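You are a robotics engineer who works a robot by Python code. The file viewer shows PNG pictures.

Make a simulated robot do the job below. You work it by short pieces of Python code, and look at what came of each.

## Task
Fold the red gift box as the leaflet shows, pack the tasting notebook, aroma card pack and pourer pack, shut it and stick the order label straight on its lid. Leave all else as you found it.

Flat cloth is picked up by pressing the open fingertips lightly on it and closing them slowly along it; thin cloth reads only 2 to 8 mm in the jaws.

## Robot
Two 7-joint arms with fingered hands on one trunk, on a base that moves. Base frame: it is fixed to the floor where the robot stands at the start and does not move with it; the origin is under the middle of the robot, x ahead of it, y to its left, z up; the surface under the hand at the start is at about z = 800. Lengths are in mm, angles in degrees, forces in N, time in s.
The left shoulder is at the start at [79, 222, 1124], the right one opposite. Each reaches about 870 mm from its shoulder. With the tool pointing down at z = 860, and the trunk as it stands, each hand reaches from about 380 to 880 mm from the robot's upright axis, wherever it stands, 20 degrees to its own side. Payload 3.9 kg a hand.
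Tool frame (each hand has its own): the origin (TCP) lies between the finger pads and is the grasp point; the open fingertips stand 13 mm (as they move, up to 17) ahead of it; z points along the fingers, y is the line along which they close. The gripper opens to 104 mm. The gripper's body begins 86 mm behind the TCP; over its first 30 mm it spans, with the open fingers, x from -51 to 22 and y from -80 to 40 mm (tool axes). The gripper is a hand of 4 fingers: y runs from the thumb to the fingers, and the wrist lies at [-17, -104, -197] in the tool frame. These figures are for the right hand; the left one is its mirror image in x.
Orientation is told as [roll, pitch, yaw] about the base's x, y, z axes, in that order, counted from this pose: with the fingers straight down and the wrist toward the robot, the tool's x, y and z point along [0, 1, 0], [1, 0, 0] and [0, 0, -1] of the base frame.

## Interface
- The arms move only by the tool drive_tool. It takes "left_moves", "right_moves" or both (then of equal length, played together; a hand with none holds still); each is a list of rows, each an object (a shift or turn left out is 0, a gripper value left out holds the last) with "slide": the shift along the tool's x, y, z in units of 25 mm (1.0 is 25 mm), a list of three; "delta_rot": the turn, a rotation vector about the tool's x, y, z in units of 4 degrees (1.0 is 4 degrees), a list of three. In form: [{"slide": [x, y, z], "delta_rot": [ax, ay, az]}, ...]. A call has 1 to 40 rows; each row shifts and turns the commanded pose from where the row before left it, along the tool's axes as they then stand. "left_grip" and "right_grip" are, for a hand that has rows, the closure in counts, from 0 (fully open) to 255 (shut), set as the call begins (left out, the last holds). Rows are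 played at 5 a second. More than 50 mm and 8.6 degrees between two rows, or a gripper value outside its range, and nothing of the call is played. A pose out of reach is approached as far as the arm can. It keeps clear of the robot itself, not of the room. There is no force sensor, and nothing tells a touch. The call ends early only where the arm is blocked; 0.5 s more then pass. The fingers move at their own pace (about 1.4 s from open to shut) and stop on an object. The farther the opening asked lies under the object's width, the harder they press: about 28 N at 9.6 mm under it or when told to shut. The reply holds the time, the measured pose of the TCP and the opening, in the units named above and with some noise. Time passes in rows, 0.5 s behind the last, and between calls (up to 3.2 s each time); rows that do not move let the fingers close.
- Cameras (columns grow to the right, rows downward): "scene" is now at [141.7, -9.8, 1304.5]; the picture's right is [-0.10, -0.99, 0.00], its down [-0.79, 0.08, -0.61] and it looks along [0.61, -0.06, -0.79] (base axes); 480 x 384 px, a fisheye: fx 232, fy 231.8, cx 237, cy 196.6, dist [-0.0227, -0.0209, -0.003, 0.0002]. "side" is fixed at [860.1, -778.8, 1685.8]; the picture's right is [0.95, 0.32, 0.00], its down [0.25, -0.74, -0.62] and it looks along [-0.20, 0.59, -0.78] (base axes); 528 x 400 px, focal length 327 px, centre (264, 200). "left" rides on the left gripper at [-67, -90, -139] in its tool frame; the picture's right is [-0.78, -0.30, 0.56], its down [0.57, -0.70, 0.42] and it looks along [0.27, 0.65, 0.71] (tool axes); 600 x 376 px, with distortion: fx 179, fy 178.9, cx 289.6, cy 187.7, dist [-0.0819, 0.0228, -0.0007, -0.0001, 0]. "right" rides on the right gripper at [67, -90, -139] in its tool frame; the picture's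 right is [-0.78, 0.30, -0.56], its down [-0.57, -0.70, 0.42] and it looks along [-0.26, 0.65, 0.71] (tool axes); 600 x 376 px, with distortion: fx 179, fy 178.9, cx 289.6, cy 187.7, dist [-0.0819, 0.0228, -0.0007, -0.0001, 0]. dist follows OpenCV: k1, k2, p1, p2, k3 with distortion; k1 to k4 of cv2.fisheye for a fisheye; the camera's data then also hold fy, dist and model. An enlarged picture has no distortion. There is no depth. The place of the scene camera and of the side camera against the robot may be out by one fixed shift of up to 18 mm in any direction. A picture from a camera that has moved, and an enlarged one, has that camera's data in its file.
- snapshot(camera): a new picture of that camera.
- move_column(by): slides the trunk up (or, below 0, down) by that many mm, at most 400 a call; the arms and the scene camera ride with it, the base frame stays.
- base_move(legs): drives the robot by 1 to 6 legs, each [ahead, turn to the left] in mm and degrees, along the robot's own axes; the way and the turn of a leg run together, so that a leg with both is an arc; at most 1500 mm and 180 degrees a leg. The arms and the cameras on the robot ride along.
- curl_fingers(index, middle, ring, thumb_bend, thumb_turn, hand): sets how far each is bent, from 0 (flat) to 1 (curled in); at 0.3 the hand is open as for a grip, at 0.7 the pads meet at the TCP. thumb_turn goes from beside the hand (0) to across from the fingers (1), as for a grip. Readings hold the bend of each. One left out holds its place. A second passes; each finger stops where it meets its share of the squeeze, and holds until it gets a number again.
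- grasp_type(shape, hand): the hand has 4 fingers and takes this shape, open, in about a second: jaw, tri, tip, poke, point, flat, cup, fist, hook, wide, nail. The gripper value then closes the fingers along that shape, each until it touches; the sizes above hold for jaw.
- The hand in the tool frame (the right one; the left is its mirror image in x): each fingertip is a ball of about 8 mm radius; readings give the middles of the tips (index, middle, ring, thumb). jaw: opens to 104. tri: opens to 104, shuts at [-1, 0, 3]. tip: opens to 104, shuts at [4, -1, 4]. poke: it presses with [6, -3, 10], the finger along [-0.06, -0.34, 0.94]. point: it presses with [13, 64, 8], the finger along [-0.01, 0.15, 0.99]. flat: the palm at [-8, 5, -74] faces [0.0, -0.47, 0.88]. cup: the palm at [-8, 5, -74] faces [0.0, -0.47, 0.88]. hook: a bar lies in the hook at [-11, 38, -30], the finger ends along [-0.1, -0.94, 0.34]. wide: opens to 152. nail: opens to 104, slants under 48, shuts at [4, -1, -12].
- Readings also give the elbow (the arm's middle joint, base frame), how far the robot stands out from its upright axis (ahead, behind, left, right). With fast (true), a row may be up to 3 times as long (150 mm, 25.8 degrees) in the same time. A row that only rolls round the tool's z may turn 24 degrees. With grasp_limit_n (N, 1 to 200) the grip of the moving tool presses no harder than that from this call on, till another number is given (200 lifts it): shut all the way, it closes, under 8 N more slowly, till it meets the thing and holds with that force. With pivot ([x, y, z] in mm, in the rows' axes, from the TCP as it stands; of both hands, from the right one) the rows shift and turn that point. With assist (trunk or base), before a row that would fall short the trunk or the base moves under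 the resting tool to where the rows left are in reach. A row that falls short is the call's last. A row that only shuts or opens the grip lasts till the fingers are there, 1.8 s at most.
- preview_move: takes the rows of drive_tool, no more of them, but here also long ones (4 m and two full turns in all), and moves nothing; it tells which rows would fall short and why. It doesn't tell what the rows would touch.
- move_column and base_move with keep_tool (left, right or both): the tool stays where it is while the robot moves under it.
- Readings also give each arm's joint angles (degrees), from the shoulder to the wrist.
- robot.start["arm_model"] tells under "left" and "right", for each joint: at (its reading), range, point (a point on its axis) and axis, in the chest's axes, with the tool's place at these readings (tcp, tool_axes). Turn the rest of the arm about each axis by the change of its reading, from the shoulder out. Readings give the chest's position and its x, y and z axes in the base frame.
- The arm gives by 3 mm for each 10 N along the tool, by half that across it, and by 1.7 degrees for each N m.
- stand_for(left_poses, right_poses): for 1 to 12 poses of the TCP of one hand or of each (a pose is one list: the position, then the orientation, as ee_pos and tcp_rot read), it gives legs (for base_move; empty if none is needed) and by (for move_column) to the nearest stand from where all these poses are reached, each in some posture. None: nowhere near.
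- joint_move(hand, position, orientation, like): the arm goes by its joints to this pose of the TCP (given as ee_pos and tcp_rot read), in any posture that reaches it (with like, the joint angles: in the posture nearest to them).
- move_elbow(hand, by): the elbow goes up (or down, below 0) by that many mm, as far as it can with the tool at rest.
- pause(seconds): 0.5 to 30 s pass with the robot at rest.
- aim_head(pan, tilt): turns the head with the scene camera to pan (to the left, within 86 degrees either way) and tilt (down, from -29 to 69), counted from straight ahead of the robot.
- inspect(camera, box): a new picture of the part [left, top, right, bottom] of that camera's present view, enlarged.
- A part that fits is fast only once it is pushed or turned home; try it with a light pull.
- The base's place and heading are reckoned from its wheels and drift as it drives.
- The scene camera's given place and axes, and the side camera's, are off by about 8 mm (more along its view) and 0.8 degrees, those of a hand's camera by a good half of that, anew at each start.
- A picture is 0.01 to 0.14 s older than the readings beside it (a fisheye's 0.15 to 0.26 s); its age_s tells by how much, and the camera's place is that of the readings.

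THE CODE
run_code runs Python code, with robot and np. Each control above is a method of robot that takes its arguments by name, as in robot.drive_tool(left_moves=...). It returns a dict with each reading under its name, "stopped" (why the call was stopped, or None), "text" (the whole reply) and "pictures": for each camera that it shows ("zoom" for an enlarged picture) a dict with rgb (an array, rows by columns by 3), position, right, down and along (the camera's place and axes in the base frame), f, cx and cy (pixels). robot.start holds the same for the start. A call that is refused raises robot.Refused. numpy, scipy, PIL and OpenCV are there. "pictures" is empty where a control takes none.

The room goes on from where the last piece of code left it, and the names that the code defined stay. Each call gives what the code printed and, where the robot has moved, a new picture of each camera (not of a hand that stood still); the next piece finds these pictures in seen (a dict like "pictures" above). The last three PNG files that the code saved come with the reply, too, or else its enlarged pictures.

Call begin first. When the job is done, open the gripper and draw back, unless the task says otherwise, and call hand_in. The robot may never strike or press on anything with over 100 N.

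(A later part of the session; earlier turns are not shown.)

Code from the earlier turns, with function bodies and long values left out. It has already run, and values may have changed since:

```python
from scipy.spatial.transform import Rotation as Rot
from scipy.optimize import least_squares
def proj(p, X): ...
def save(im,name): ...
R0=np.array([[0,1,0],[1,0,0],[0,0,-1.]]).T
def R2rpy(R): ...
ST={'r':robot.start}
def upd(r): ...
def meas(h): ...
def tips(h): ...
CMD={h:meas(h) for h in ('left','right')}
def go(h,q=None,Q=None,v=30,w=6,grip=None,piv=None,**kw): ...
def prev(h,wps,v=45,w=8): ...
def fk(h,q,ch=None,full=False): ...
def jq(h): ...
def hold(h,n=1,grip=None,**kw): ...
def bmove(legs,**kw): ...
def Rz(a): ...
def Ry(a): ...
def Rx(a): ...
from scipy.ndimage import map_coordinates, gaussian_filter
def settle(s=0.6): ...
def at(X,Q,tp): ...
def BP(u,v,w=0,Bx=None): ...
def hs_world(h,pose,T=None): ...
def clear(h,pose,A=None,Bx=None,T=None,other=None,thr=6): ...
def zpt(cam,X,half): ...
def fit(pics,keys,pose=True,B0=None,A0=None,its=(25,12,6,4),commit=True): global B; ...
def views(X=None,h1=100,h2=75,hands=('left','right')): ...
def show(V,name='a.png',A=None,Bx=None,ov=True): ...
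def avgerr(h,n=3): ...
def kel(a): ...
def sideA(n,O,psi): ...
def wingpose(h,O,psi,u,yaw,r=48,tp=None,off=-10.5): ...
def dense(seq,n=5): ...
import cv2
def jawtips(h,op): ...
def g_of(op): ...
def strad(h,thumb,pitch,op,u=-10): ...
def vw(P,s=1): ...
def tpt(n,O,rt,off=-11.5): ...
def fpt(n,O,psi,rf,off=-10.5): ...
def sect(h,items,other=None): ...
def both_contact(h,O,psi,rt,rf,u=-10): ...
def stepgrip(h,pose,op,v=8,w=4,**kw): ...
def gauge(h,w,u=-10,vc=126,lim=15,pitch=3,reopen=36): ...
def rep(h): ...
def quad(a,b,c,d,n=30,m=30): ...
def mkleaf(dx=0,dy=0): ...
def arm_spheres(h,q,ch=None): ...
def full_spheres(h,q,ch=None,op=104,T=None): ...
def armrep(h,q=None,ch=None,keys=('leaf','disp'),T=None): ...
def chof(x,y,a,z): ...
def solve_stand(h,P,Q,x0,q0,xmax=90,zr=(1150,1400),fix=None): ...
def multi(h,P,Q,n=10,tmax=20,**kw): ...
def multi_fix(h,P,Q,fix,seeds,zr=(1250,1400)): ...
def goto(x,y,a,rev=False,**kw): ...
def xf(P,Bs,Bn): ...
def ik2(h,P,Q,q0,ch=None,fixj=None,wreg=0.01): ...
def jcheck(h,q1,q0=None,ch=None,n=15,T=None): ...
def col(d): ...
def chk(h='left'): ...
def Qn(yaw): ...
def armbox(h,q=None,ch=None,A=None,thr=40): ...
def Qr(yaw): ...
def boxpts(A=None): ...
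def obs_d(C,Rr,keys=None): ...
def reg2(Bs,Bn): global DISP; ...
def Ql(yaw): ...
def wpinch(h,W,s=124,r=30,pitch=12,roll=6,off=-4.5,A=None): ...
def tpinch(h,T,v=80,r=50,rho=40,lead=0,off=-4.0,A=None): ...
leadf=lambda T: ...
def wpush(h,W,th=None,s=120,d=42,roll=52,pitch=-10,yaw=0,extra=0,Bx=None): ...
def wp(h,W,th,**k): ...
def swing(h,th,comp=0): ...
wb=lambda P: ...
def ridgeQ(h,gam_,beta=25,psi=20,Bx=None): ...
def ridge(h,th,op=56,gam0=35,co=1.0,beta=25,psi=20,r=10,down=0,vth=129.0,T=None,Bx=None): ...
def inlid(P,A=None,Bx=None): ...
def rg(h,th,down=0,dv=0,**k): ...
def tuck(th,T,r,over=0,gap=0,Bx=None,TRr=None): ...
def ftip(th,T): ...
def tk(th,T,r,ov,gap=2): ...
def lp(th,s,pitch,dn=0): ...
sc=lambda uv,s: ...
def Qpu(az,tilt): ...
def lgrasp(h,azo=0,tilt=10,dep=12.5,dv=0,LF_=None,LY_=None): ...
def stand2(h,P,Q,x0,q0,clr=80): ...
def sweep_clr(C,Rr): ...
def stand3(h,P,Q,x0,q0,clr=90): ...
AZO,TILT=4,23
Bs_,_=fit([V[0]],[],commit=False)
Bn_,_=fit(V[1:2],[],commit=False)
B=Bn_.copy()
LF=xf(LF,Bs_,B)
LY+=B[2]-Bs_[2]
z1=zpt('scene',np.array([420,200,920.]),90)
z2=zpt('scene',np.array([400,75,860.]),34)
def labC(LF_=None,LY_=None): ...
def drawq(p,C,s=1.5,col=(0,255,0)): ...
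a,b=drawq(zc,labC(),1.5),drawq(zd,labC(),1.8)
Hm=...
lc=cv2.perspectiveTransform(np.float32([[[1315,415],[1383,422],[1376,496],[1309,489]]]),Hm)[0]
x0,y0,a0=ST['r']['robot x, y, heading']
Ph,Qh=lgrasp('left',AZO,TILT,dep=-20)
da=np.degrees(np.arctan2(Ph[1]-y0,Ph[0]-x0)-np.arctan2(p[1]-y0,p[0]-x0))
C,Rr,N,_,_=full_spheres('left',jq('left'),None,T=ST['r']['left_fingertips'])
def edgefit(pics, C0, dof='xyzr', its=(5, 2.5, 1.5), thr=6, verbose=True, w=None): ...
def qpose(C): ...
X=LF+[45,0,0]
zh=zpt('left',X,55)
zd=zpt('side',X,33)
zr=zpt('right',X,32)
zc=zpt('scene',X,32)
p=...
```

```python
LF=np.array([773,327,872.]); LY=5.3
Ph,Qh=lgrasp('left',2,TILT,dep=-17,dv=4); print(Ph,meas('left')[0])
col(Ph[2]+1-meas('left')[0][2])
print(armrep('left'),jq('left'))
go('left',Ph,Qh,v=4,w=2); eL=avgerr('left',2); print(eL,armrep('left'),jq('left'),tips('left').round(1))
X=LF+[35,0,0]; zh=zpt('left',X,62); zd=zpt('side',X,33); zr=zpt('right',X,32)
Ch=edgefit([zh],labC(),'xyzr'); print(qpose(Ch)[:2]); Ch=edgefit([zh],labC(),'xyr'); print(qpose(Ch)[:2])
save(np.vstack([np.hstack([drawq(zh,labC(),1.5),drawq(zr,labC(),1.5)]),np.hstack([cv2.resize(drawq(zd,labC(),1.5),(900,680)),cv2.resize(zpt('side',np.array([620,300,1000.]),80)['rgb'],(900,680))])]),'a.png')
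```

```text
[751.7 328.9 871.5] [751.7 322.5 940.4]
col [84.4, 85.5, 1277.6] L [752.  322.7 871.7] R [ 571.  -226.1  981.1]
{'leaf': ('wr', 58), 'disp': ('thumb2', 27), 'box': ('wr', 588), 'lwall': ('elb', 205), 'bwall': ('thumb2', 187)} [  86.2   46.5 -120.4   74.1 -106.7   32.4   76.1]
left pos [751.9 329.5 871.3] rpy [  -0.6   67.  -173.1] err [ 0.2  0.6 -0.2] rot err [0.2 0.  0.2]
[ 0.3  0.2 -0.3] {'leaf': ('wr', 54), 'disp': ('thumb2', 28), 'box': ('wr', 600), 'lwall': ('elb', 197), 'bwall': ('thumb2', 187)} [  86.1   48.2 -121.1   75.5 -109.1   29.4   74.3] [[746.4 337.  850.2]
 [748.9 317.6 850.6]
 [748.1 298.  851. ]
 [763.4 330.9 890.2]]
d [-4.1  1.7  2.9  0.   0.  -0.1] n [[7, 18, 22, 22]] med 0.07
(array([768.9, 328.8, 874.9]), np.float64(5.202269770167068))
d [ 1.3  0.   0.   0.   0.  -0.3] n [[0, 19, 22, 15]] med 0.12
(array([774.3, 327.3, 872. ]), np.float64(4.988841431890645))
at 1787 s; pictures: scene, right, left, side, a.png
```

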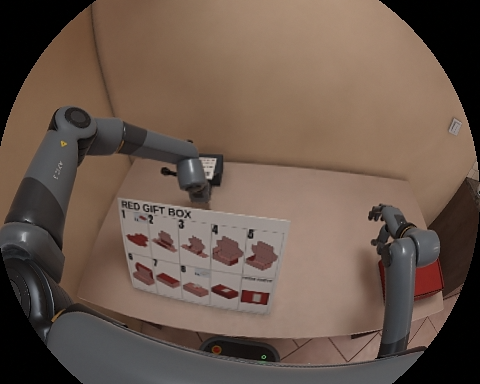

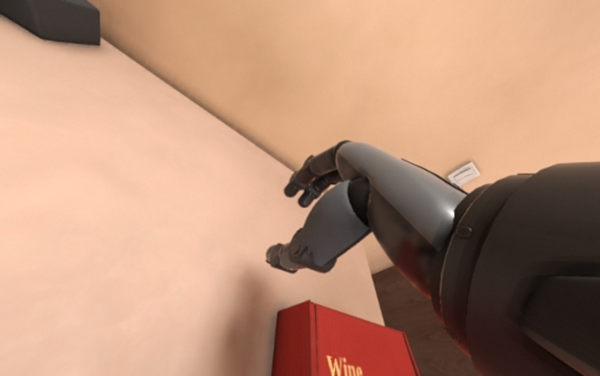

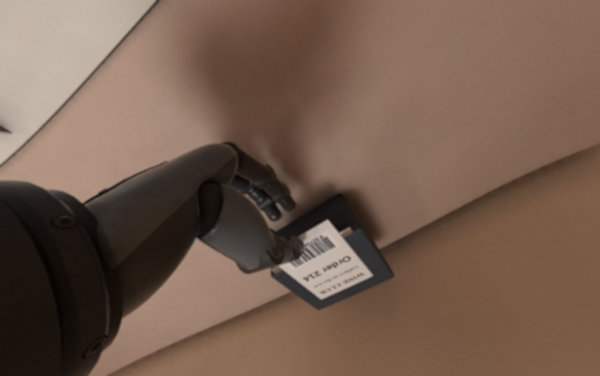

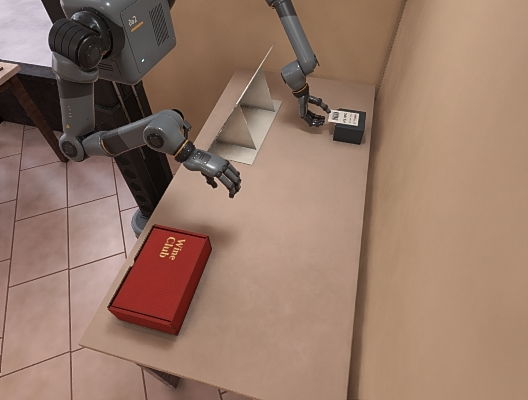

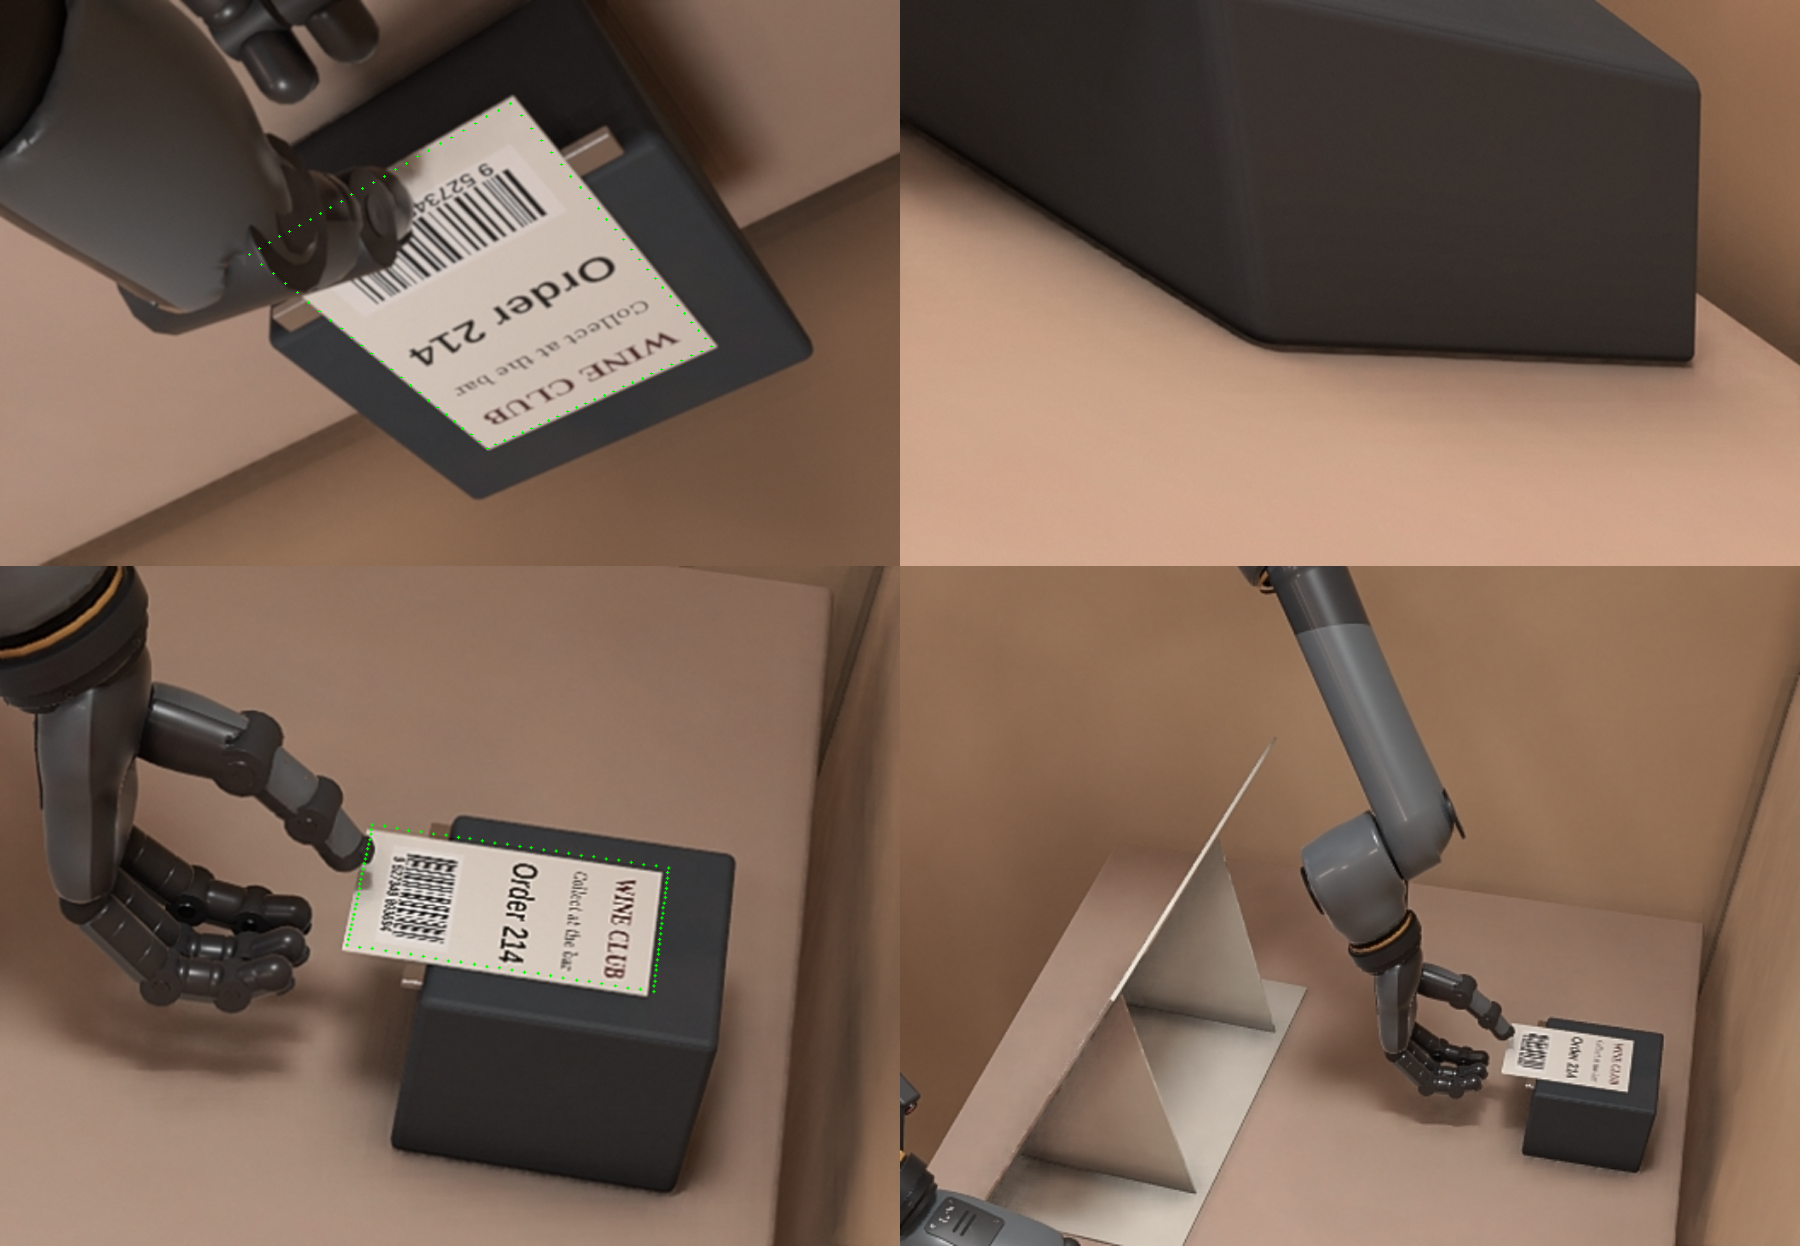

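```python
LF=np.array([772.3,327.3,872.5]); LY=5.1
Pg,Qg=lgrasp('left',0,16,dep=14,dv=4)
q,e=ik2('left',Pg,Qg,jq('left')); print(armrep('left',q,T=ST['r']['left_fingertips'])); prev('left',[(Pg,Qg)],v=5)
go('left',Pg,Qg,v=5,w=1.5); print(armrep('left'),tips('left').round(1))
def dtips(im,p,h,s):
    for t in tips(h):
        u=(proj(p,t)+0.5)*s-0.5; cv2.circle(im,tuple(np.round(u).astype(int)),int(8*p['f']/np.linalg.norm(t-p['position'])*s),(255,255,0),1)
    return im
X=LF+[25,0,0]; zh=zpt('left',X,62); zd=zpt('side',X,33)
save(np.hstack([np.pad(dtips(drawq(zh,labC(),1.5),zh,'left',1.5),((0,154),(0,0),(0,0))),dtips(drawq(zd,labC(),1.8),zd,'left',1.8)]),'a.png')
```

```text
{'leaf': ('wr', 70), 'disp': ('thumb2', 2), 'box': ('wr', 605), 'lwall': ('elb', 204), 'bwall': ('thumb2', 158)}
every row is in reach
left fingertips at the last pose, as now bent (base frame): [[779.0, 341.0, 850.0], [781.0, 321.0, 850.0], [779.0, 300.0, 851.0], [791.0, 333.0, 892.0]]
left pos [782.8 332.6 870.4] rpy [  -0.6   73.7 -175.6] err [ 0.8  0.4 -1.1] rot err [ 0.1  0.3 -0.1]
{'leaf': ('wr', 70), 'disp': ('thumb2', 2), 'box': ('wr', 607), 'lwall': ('elb', 205), 'bwall': ('thumb2', 159)} [[780.  340.9 849.1]
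 [781.6 321.4 849.4]
 [780.  301.9 849.4]
 [792.  333.7 890.6]]
at 1789 s; pictures: scene, left, side, a.png
```

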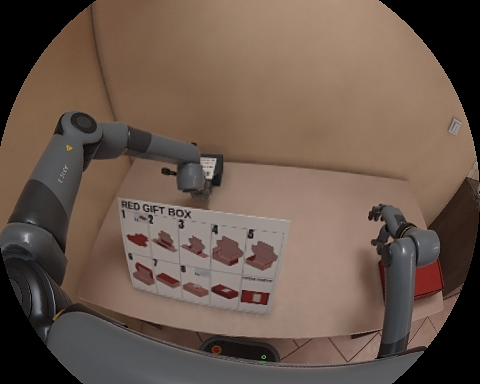

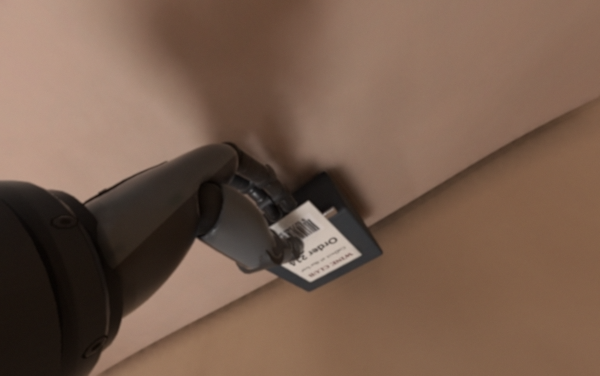

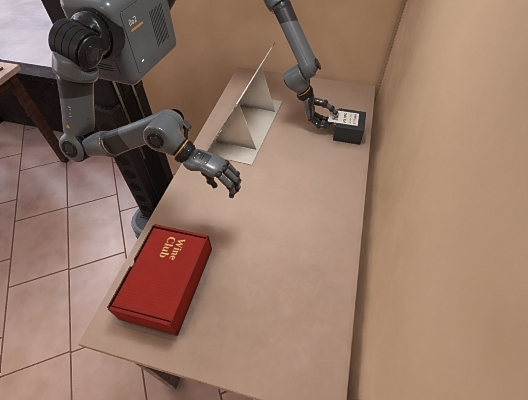

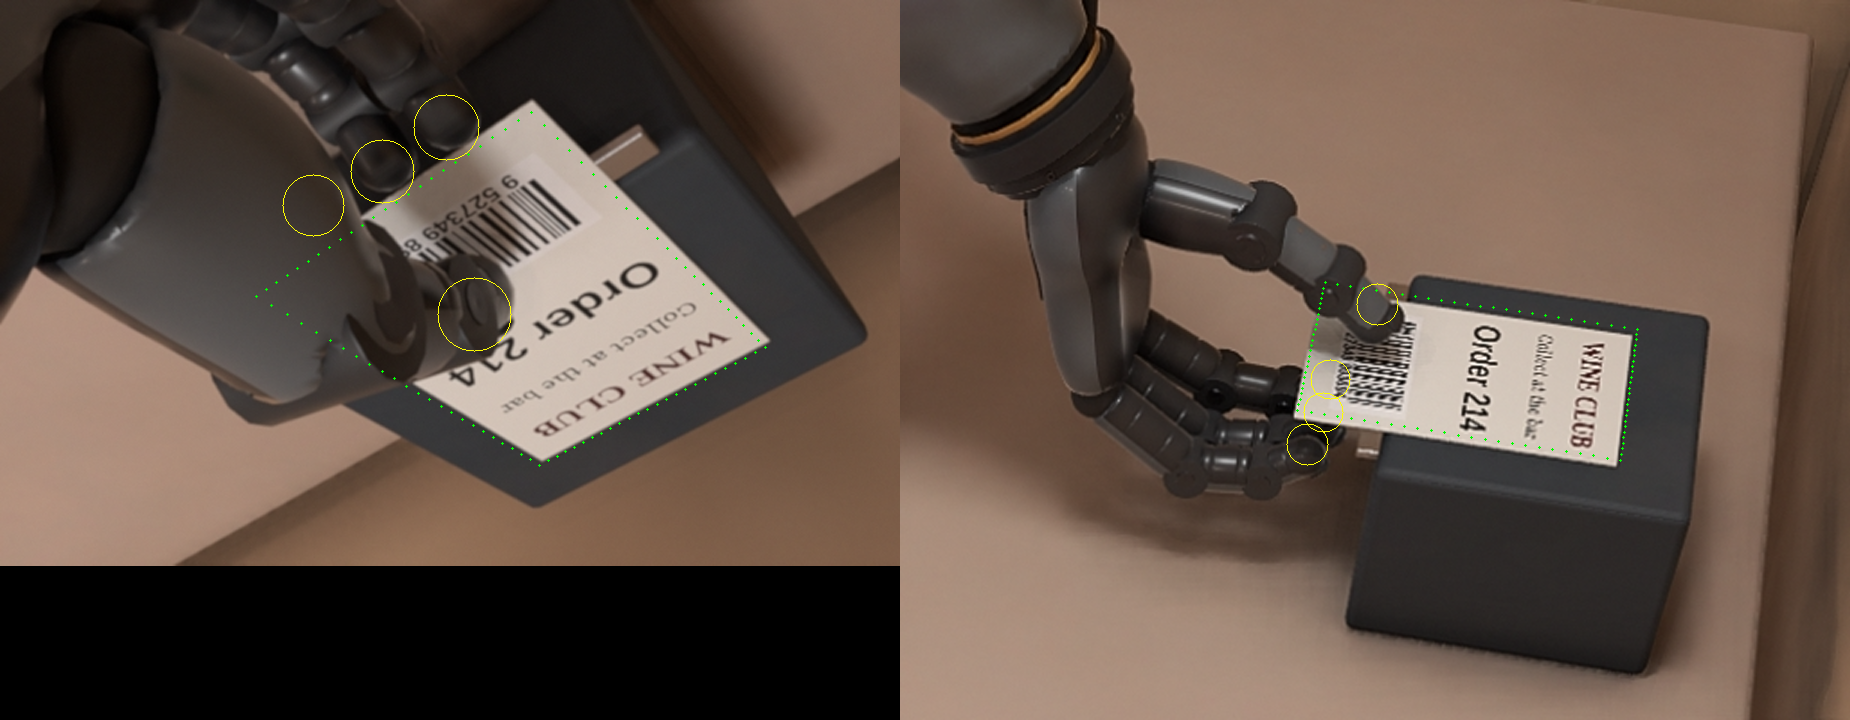

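```python
go('left',CMD['left'][0]+[0,0,3],None,v=3,quiet=True)
hold('left',4,g_of(10),grasp_limit_n=8); print(ST['r']['left_fingertips'],ST['r']['left_gripper_width'])
hold('left',8,255); settle(1.0); print(ST['r']['left_fingertips'],ST['r']['left_gripper_width'],meas('left')[0]-CMD['left'][0])
X=LF+[25,0,0]; zh=zpt('left',X,62); zd=zpt('side',X,33)
save(np.hstack([np.pad(dtips(drawq(zh,labC(),1.5),zh,'left',1.5),((0,154),(0,0),(0,0))),dtips(drawq(zd,labC(),1.8),zd,'left',1.8)]),'a.png')
```

```text
[[-7.9, 12.8, 4.0], [10.3, 12.6, 4.1], [29.8, 13.1, -0.3], [0.2, -12.7, 2.1]] 11.3
[[-7.1, 5.3, 2.8], [11.0, 6.7, 2.6], [30.5, 4.3, 0.7], [-0.3, -7.9, 2.3]] 0.7 [-0.7  1.   1.2]
at 1794 s; pictures: scene, left, side, a.png
```

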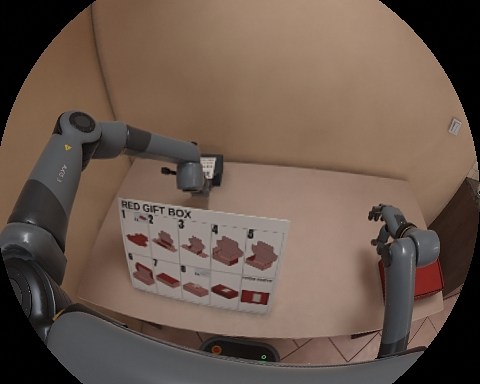

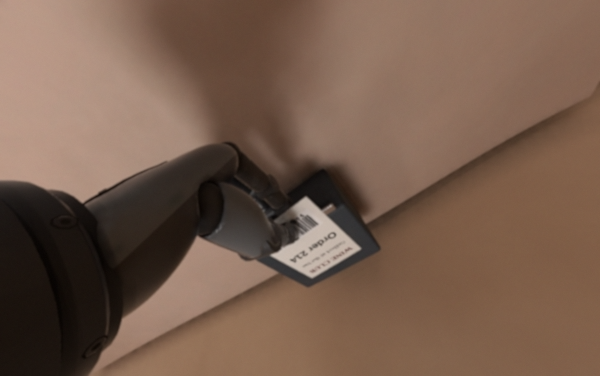

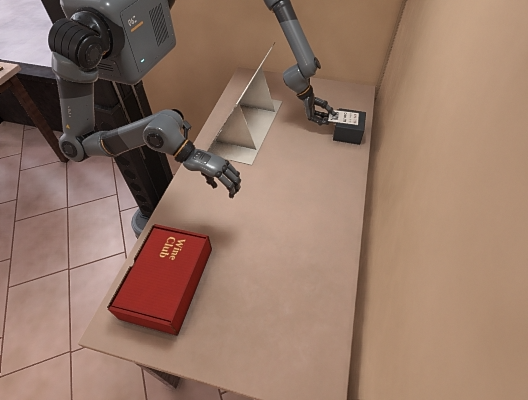

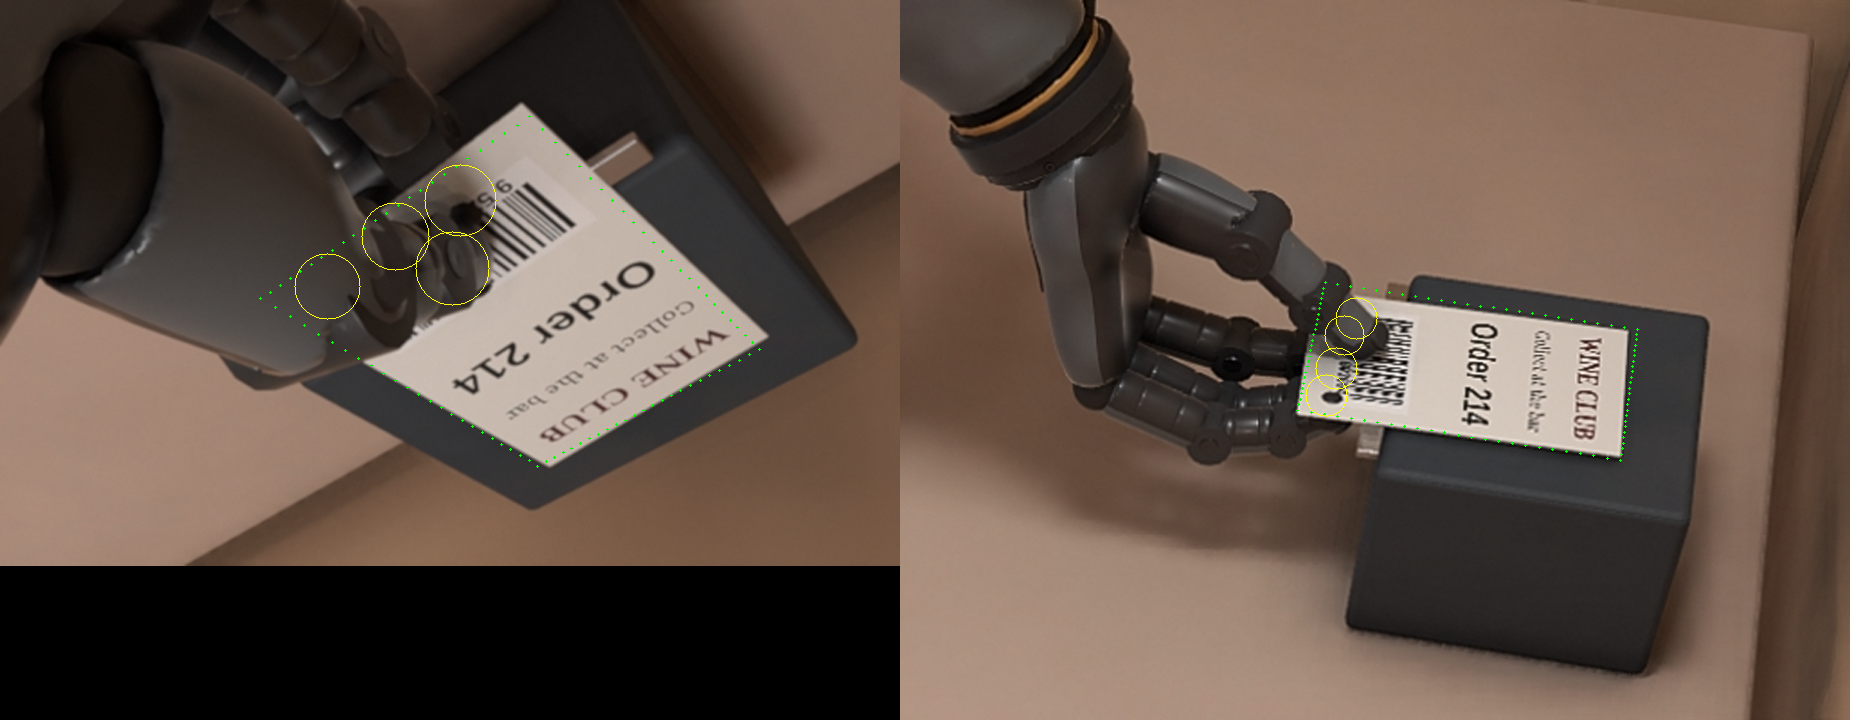

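```python
go('left',CMD['left'][0]+[0,0,25],None,v=3); print(ST['r']['left_fingertips'],ST['r']['left_gripper_width'])
C0=labC(LF+[0,0,27]); X=LF+[25,0,20]; zh=zpt('left',X,62); zd=zpt('side',X,33)
save(np.hstack([np.pad(dtips(drawq(zh,C0,1.5),zh,'left',1.5),((0,154),(0,0),(0,0))),dtips(drawq(zd,C0,1.8),zd,'left',1.8)]),'a.png')
```

```text
left pos [781.6 332.2 901.2] rpy [   0.6   74.2 -174.5] err [-0.4  0.   1.7] rot err [-0.1 -0.2 -0.2]
[[-7.3, 6.4, 4.1], [11.1, 4.6, 2.9], [30.2, 2.5, 0.6], [-0.3, -7.9, 2.3]] 0.5
at 1797 s; pictures: scene, left, side, a.png
```

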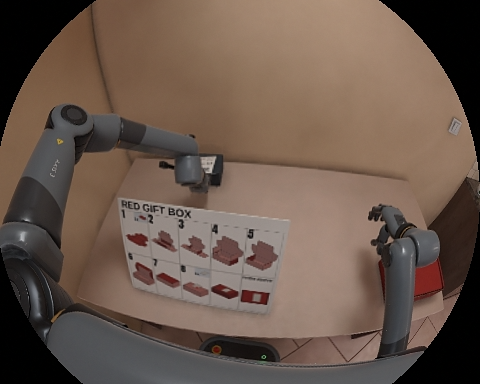

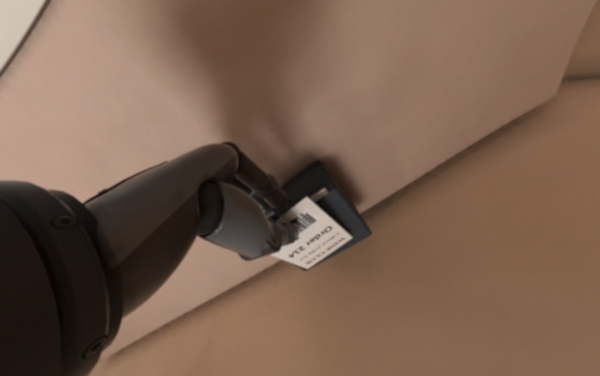

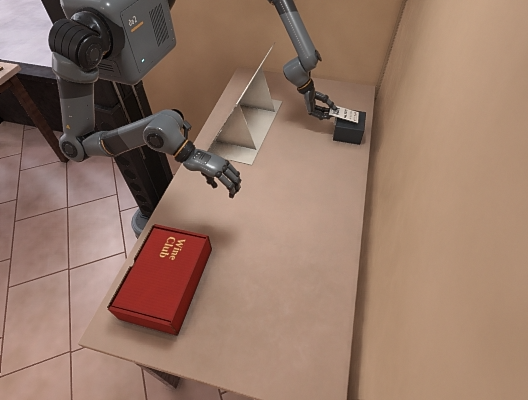

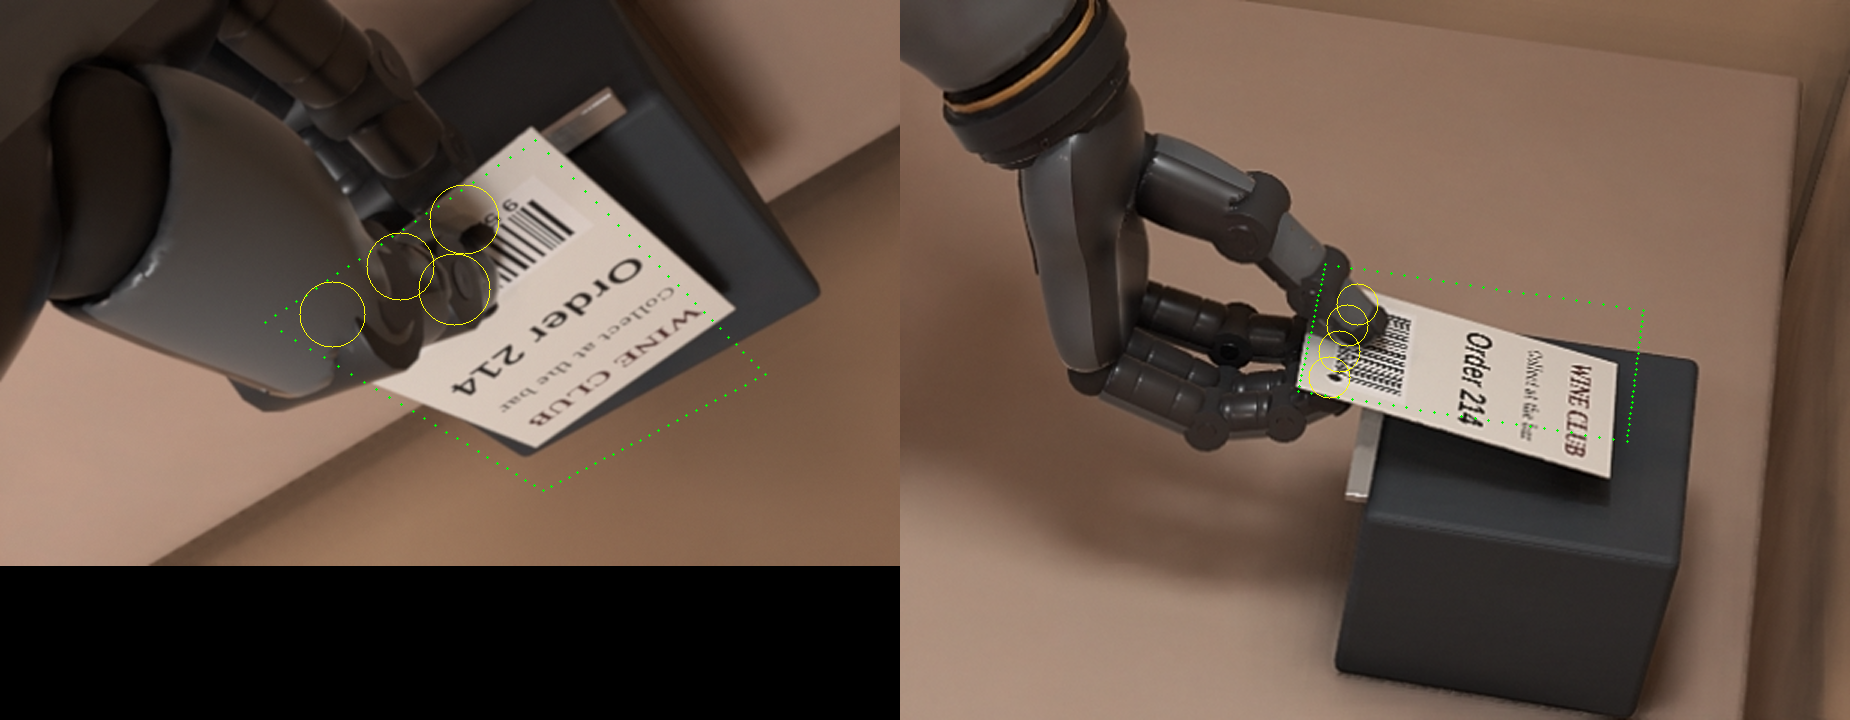

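```python
def intool(C,h='left'): 
    p,R=meas(h); return (C-p)@R
def fromtool(Ct,h='left'):
    p,R=meas(h); return p+Ct@R.T
col(50)
p,R=meas('left')
Ct=np.array([[-34,-2,-11],[41,-4,-11],[41,-4,102],[-34,-2,102.]])
def labnow(Ct,draw=True):
    C0=fromtool(Ct); zh=zpt('left',C0.mean(0),62); C=edgefit([zh],C0,'xyzabr',its=(8,4,2,1.2))
    return intool(C),zh,C
Ct1,zh,C=labnow(Ct); print(Ct1.round(1),qpose(C)); im1=drawq(zh,C,1.5)
settle(8)
Ct2,zh,C=labnow(Ct1); print(Ct2.round(1),qpose(C)); print(ST['r']['left_fingertips'])
zd=zpt('side',C.mean(0),33)
save(np.vstack([np.hstack([im1,drawq(zh,C,1.5)]),np.pad(drawq(zd,C,1.5),((0,0),(0,1800-792),(0,0)))]),'a.png')
```

```text
col [85.0, 85.5, 1326.9] L [781.1 330.9 950.6] R [ 571.5 -226.3 1031.7]
d [-1.   1.4  2.1 -2.4 -6.   1.2] n [[4, 15, 22, 22]] med 0.02
[[-34.9   4.  -12.2]
 [ 39.9  -2.1 -12.1]
 [ 38.9 -13.5 100.3]
 [-35.9  -7.3 100.2]] (array([769.4, 327.4, 953. ]), np.float64(5.404881927010026), np.float64(-10.058230353555643), np.float64(-4.700421098429848))
d [ 0.6  1.1 -1.1  2.2  1.6  0.8] n [[4, 15, 22, 22]] med 0.03
[[-34.8   2.2 -12.3]
 [ 40.1  -1.3 -10.3]
 [ 36.7  -9.9 102.3]
 [-38.2  -6.4 100.3]] (array([770.1, 327.2, 953.7]), np.float64(6.6453506420727), np.float64(-11.422491742993927), np.float64(-2.3433792166822465))
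[[-7.0, 4.2, 4.0], [11.1, 4.6, 2.9], [29.9, 3.5, 0.2], [-0.1, -8.4, 3.1]]
at 1806 s; pictures: scene, right, left, side, a.png
```

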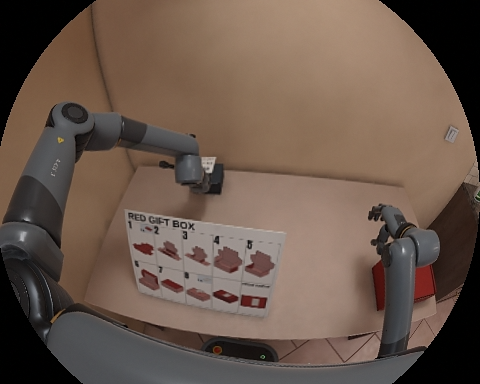

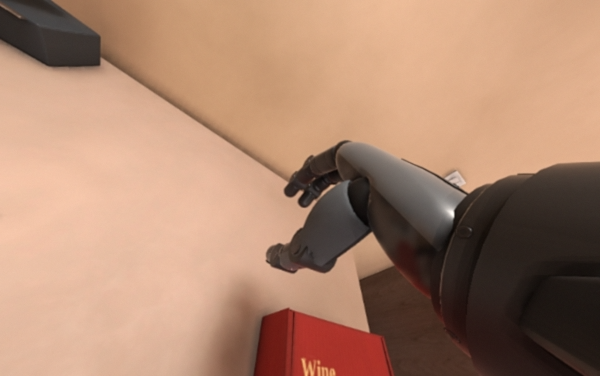

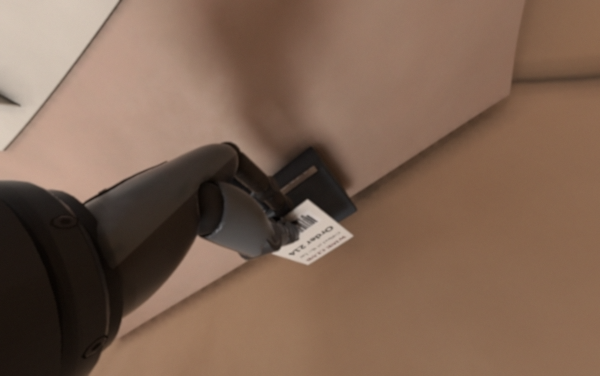

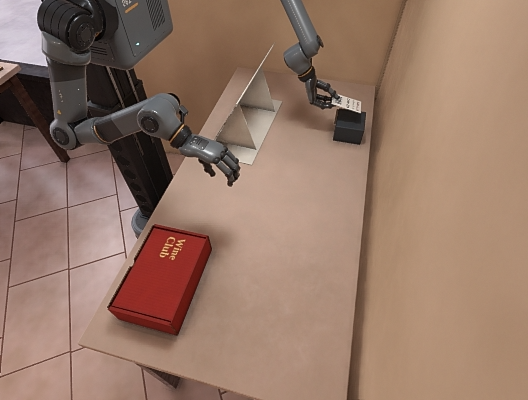

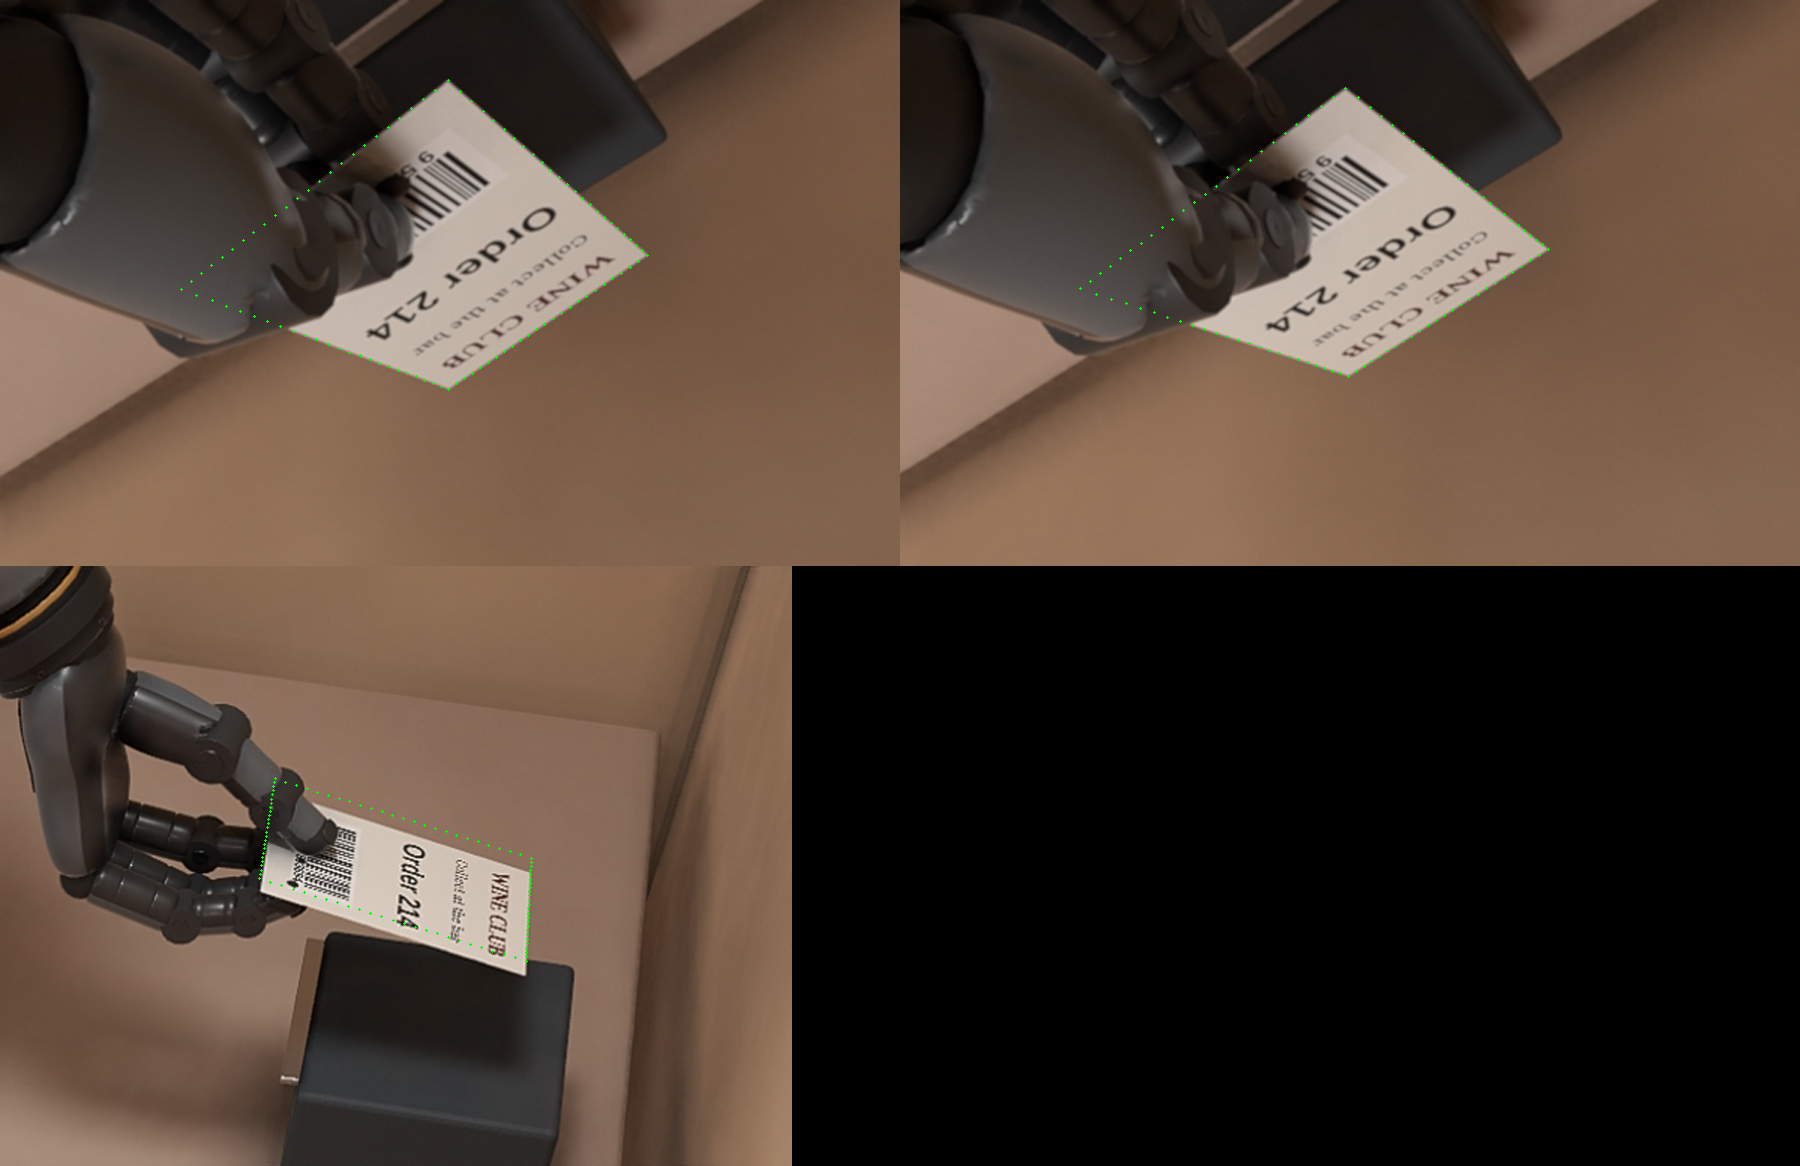

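```python
col(135)
CT=Ct2.copy()
ZL=80.3   # lid top (box frame) near the back
def place(slope=16,gap=0,Ct=None,du=0,dv=0,dyaw=0,Bx=None):
    # tool pose that puts the label's far edge at its final place
    Ct=CT if Ct is None else Ct; Bx=B if Bx is None else Bx
    a=Ct[2]+Ct[3]-Ct[0]-Ct[1]; a/=np.linalg.norm(a); l=Ct[0]+Ct[3]-Ct[1]-Ct[2]; l-=a*(a@l); l/=np.linalg.norm(l)
    Rl=np.c_[a,l,np.cross(a,l)]; Q=Rz(Bx[2]+dyaw)@Ry(slope)@Rl.T
    X=np.r_[Bx[:2],801.5]+Rz(Bx[2])@[55.5+du,-20.5+dv,81.2+gap]
    return at(X,Q,Ct[2:].mean(0)),Q
def pin(u=46,v=-20.5,w=83.5+8.3,yaw=75,tilt=22,pitch=-8,tip=(7,4,3.6),Bx=None):
    Bx=B if Bx is None else Bx; Q=Rz(Bx[2]+yaw)@Ry(pitch)@Rx(-tilt)@R0
    return at(np.r_[Bx[:2],801.5]+Rz(Bx[2])@[u,v,w],Q,tip),Q
tp=place(); tn=pin(); print(tp[0],R2rpy(tp[1]), wb(tn[0]+jawtips('right',0)@tn[1].T).round(0))
print(clear('left',tp,thr=15,other=hs_world('right',tn,jawtips('right',0))),clear('right',tn,T=jawtips('right',0),thr=10))
qL0=jq('left'); qR0=jq('right')
for st in ((-60,-560,4,1300),(-100,-600,4,1300),(-120,-600,12,1300),(-100,-640,15,1280),(-140,-620,10,1250),(-100,-560,15,1300),(-60,-640,20,1300)):
    ch=chof(*st); pr0=fk('left',qL0,ch); q=qL0.copy()
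    for s_ in np.linspace(0.15,1,6):
        Pm=pr0[0]+(tp[0]-pr0[0])*s_; Qm=Rot.from_rotvec(Rot.from_matrix(tp[1]@pr0[1].T).as_rotvec()*s_).as_matrix()@pr0[1]
        q,e=ik2('left',Pm,Qm,q,ch)
    q2,e2=ik2('right',*tn,np.array([30,40,-50,90,0,-40,-40.]),ch)
    print(st,q.round(0),round(e,1),q2.round(0),round(e2,1))
```

```text
col [86.0, 86.1, 1461.6] L [ 780.2  331.7 1085.4] R [ 571.5 -226.  1165.2]
[ 453.2 -500.1  910.4] [ -5.6  69.5 177.7] [[ 47. -17.  92.]
 [ 63. -22.  99.]
 [ 78. -28. 109.]
 [ 49. -35.  93.]]
['F:middle1 -2', 'lid:middle1 -1', 'T:middle1 0', 'OTHER:palm/cam 24'] ['lid:index3 3']
(-60, -560, 4, 1300) [  89.   29. -110.   99. -133.   59.  109.] 0.0 [ 30.  25. -46.  91.  41. -44. -33.] 0.0
(-100, -600, 4, 1300) [  90.   34. -113.   96. -131.   52.  103.] 0.0 [ 38.  16. -46.  77.  44. -42. -36.] 0.0
(-120, -600, 12, 1300) [  91.   23. -111.   84. -125.   48.   93.] 0.0 [ 34.  25. -42.  81.  45. -41. -34.] 0.0
(-100, -640, 15, 1280) [  93.   29. -112.   91. -126.   47.   92.] 0.0 [ 32.  24. -41.  87.  37. -45. -26.] 0.0
(-140, -620, 10, 1250) [  96.   32. -112.   88. -118.   47.   88.] 0.0 [ 41.  19. -39.  77.  45. -48. -36.] 0.0
(-100, -560, 15, 1300) [  90.   15. -108.   81. -125.   52.   93.] 0.0 [ 25.  35. -39.  93.  45. -41. -31.] 0.0
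(-60, -640, 20, 1300) [  91.   24. -110.   93. -131.   50.   95.] 0.0 [ 21.  29. -40.  97.  29. -44. -19.] 0.0
at 1809 s; pictures: scene, right, left, side
```

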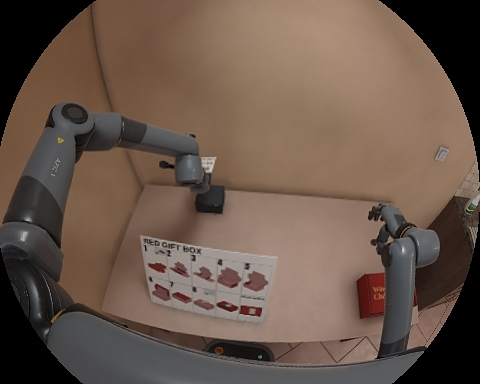

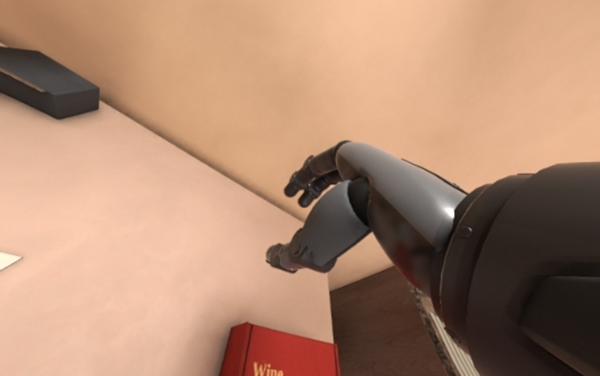

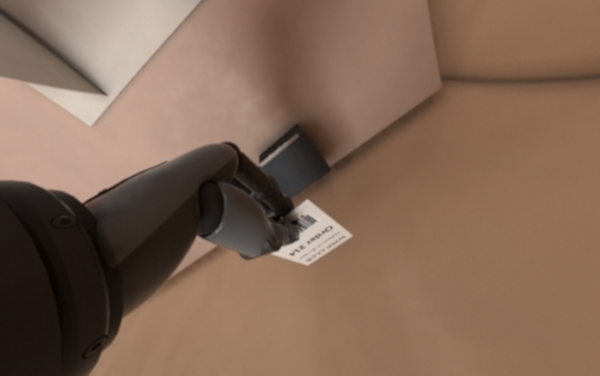

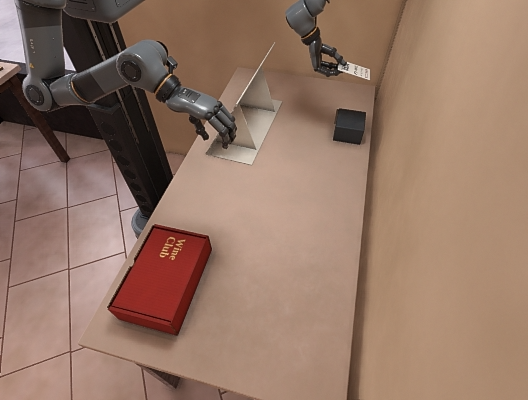

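```python
legs=goto(-100,-600,4)
r=bmove(legs[:1]); Ct3,zh,C=labnow(CT); print(Ct3.round(1))
r=bmove(legs[1:]); upd(robot.aim_head(pan=5,tilt=48)); settle(0.5)
Ct3,zh,C=labnow(Ct3); print(Ct3.round(1),meas('left')[0],meas('right')[0])
V=views(BP(0,0,60),75,55,hands=()); Bs_,_=fit([V[0]],[],commit=False); Bn_,_=fit(V[1:2],[],commit=False)
B=Bn_.copy(); reg2(Bs_,B.copy()); V=views(BP(0,0,60),75,55); show(V)
```

```text
[[0, -104.99716853015387], [711.0663822738353, 0], [0, 109.19716853015387]]
[86.1, 84.2, -105.4] [713.0, 239.0, 429.0, 389.0]
d [ 0.8 -0.5 -2.9  2.4  2.6  1. ] n [[3, 16, 22, 22]] med 0.09
[[-35.2   4.9 -11.6]
 [ 39.4  -2.6  -9.2]
 [ 35.4  -7.3 103.6]
 [-39.3   0.2 101.3]]
[-109.7, -622.9, 5.9] [713.0, 241.0, 429.0, 390.0]
d [-0.  -0.9  1.6 -1.5  0.1 -0.4] n [[6, 16, 22, 22]] med 0.05
[[-35.    3.8 -11.7]
 [ 39.4  -5.3 -10.4]
 [ 36.9  -9.2 102.5]
 [-37.5  -0.1 101.2]] [ 556.4 -306.  1085.3] [ 407.  -881.6 1166.8]
B [493.6, -478.2, 5.3] {} n [181] med 0.35
B [487.6, -487.2, 6.0] {} n [182] med 0.37
at 1824 s; pictures: scene, right, left, side, a.png
```

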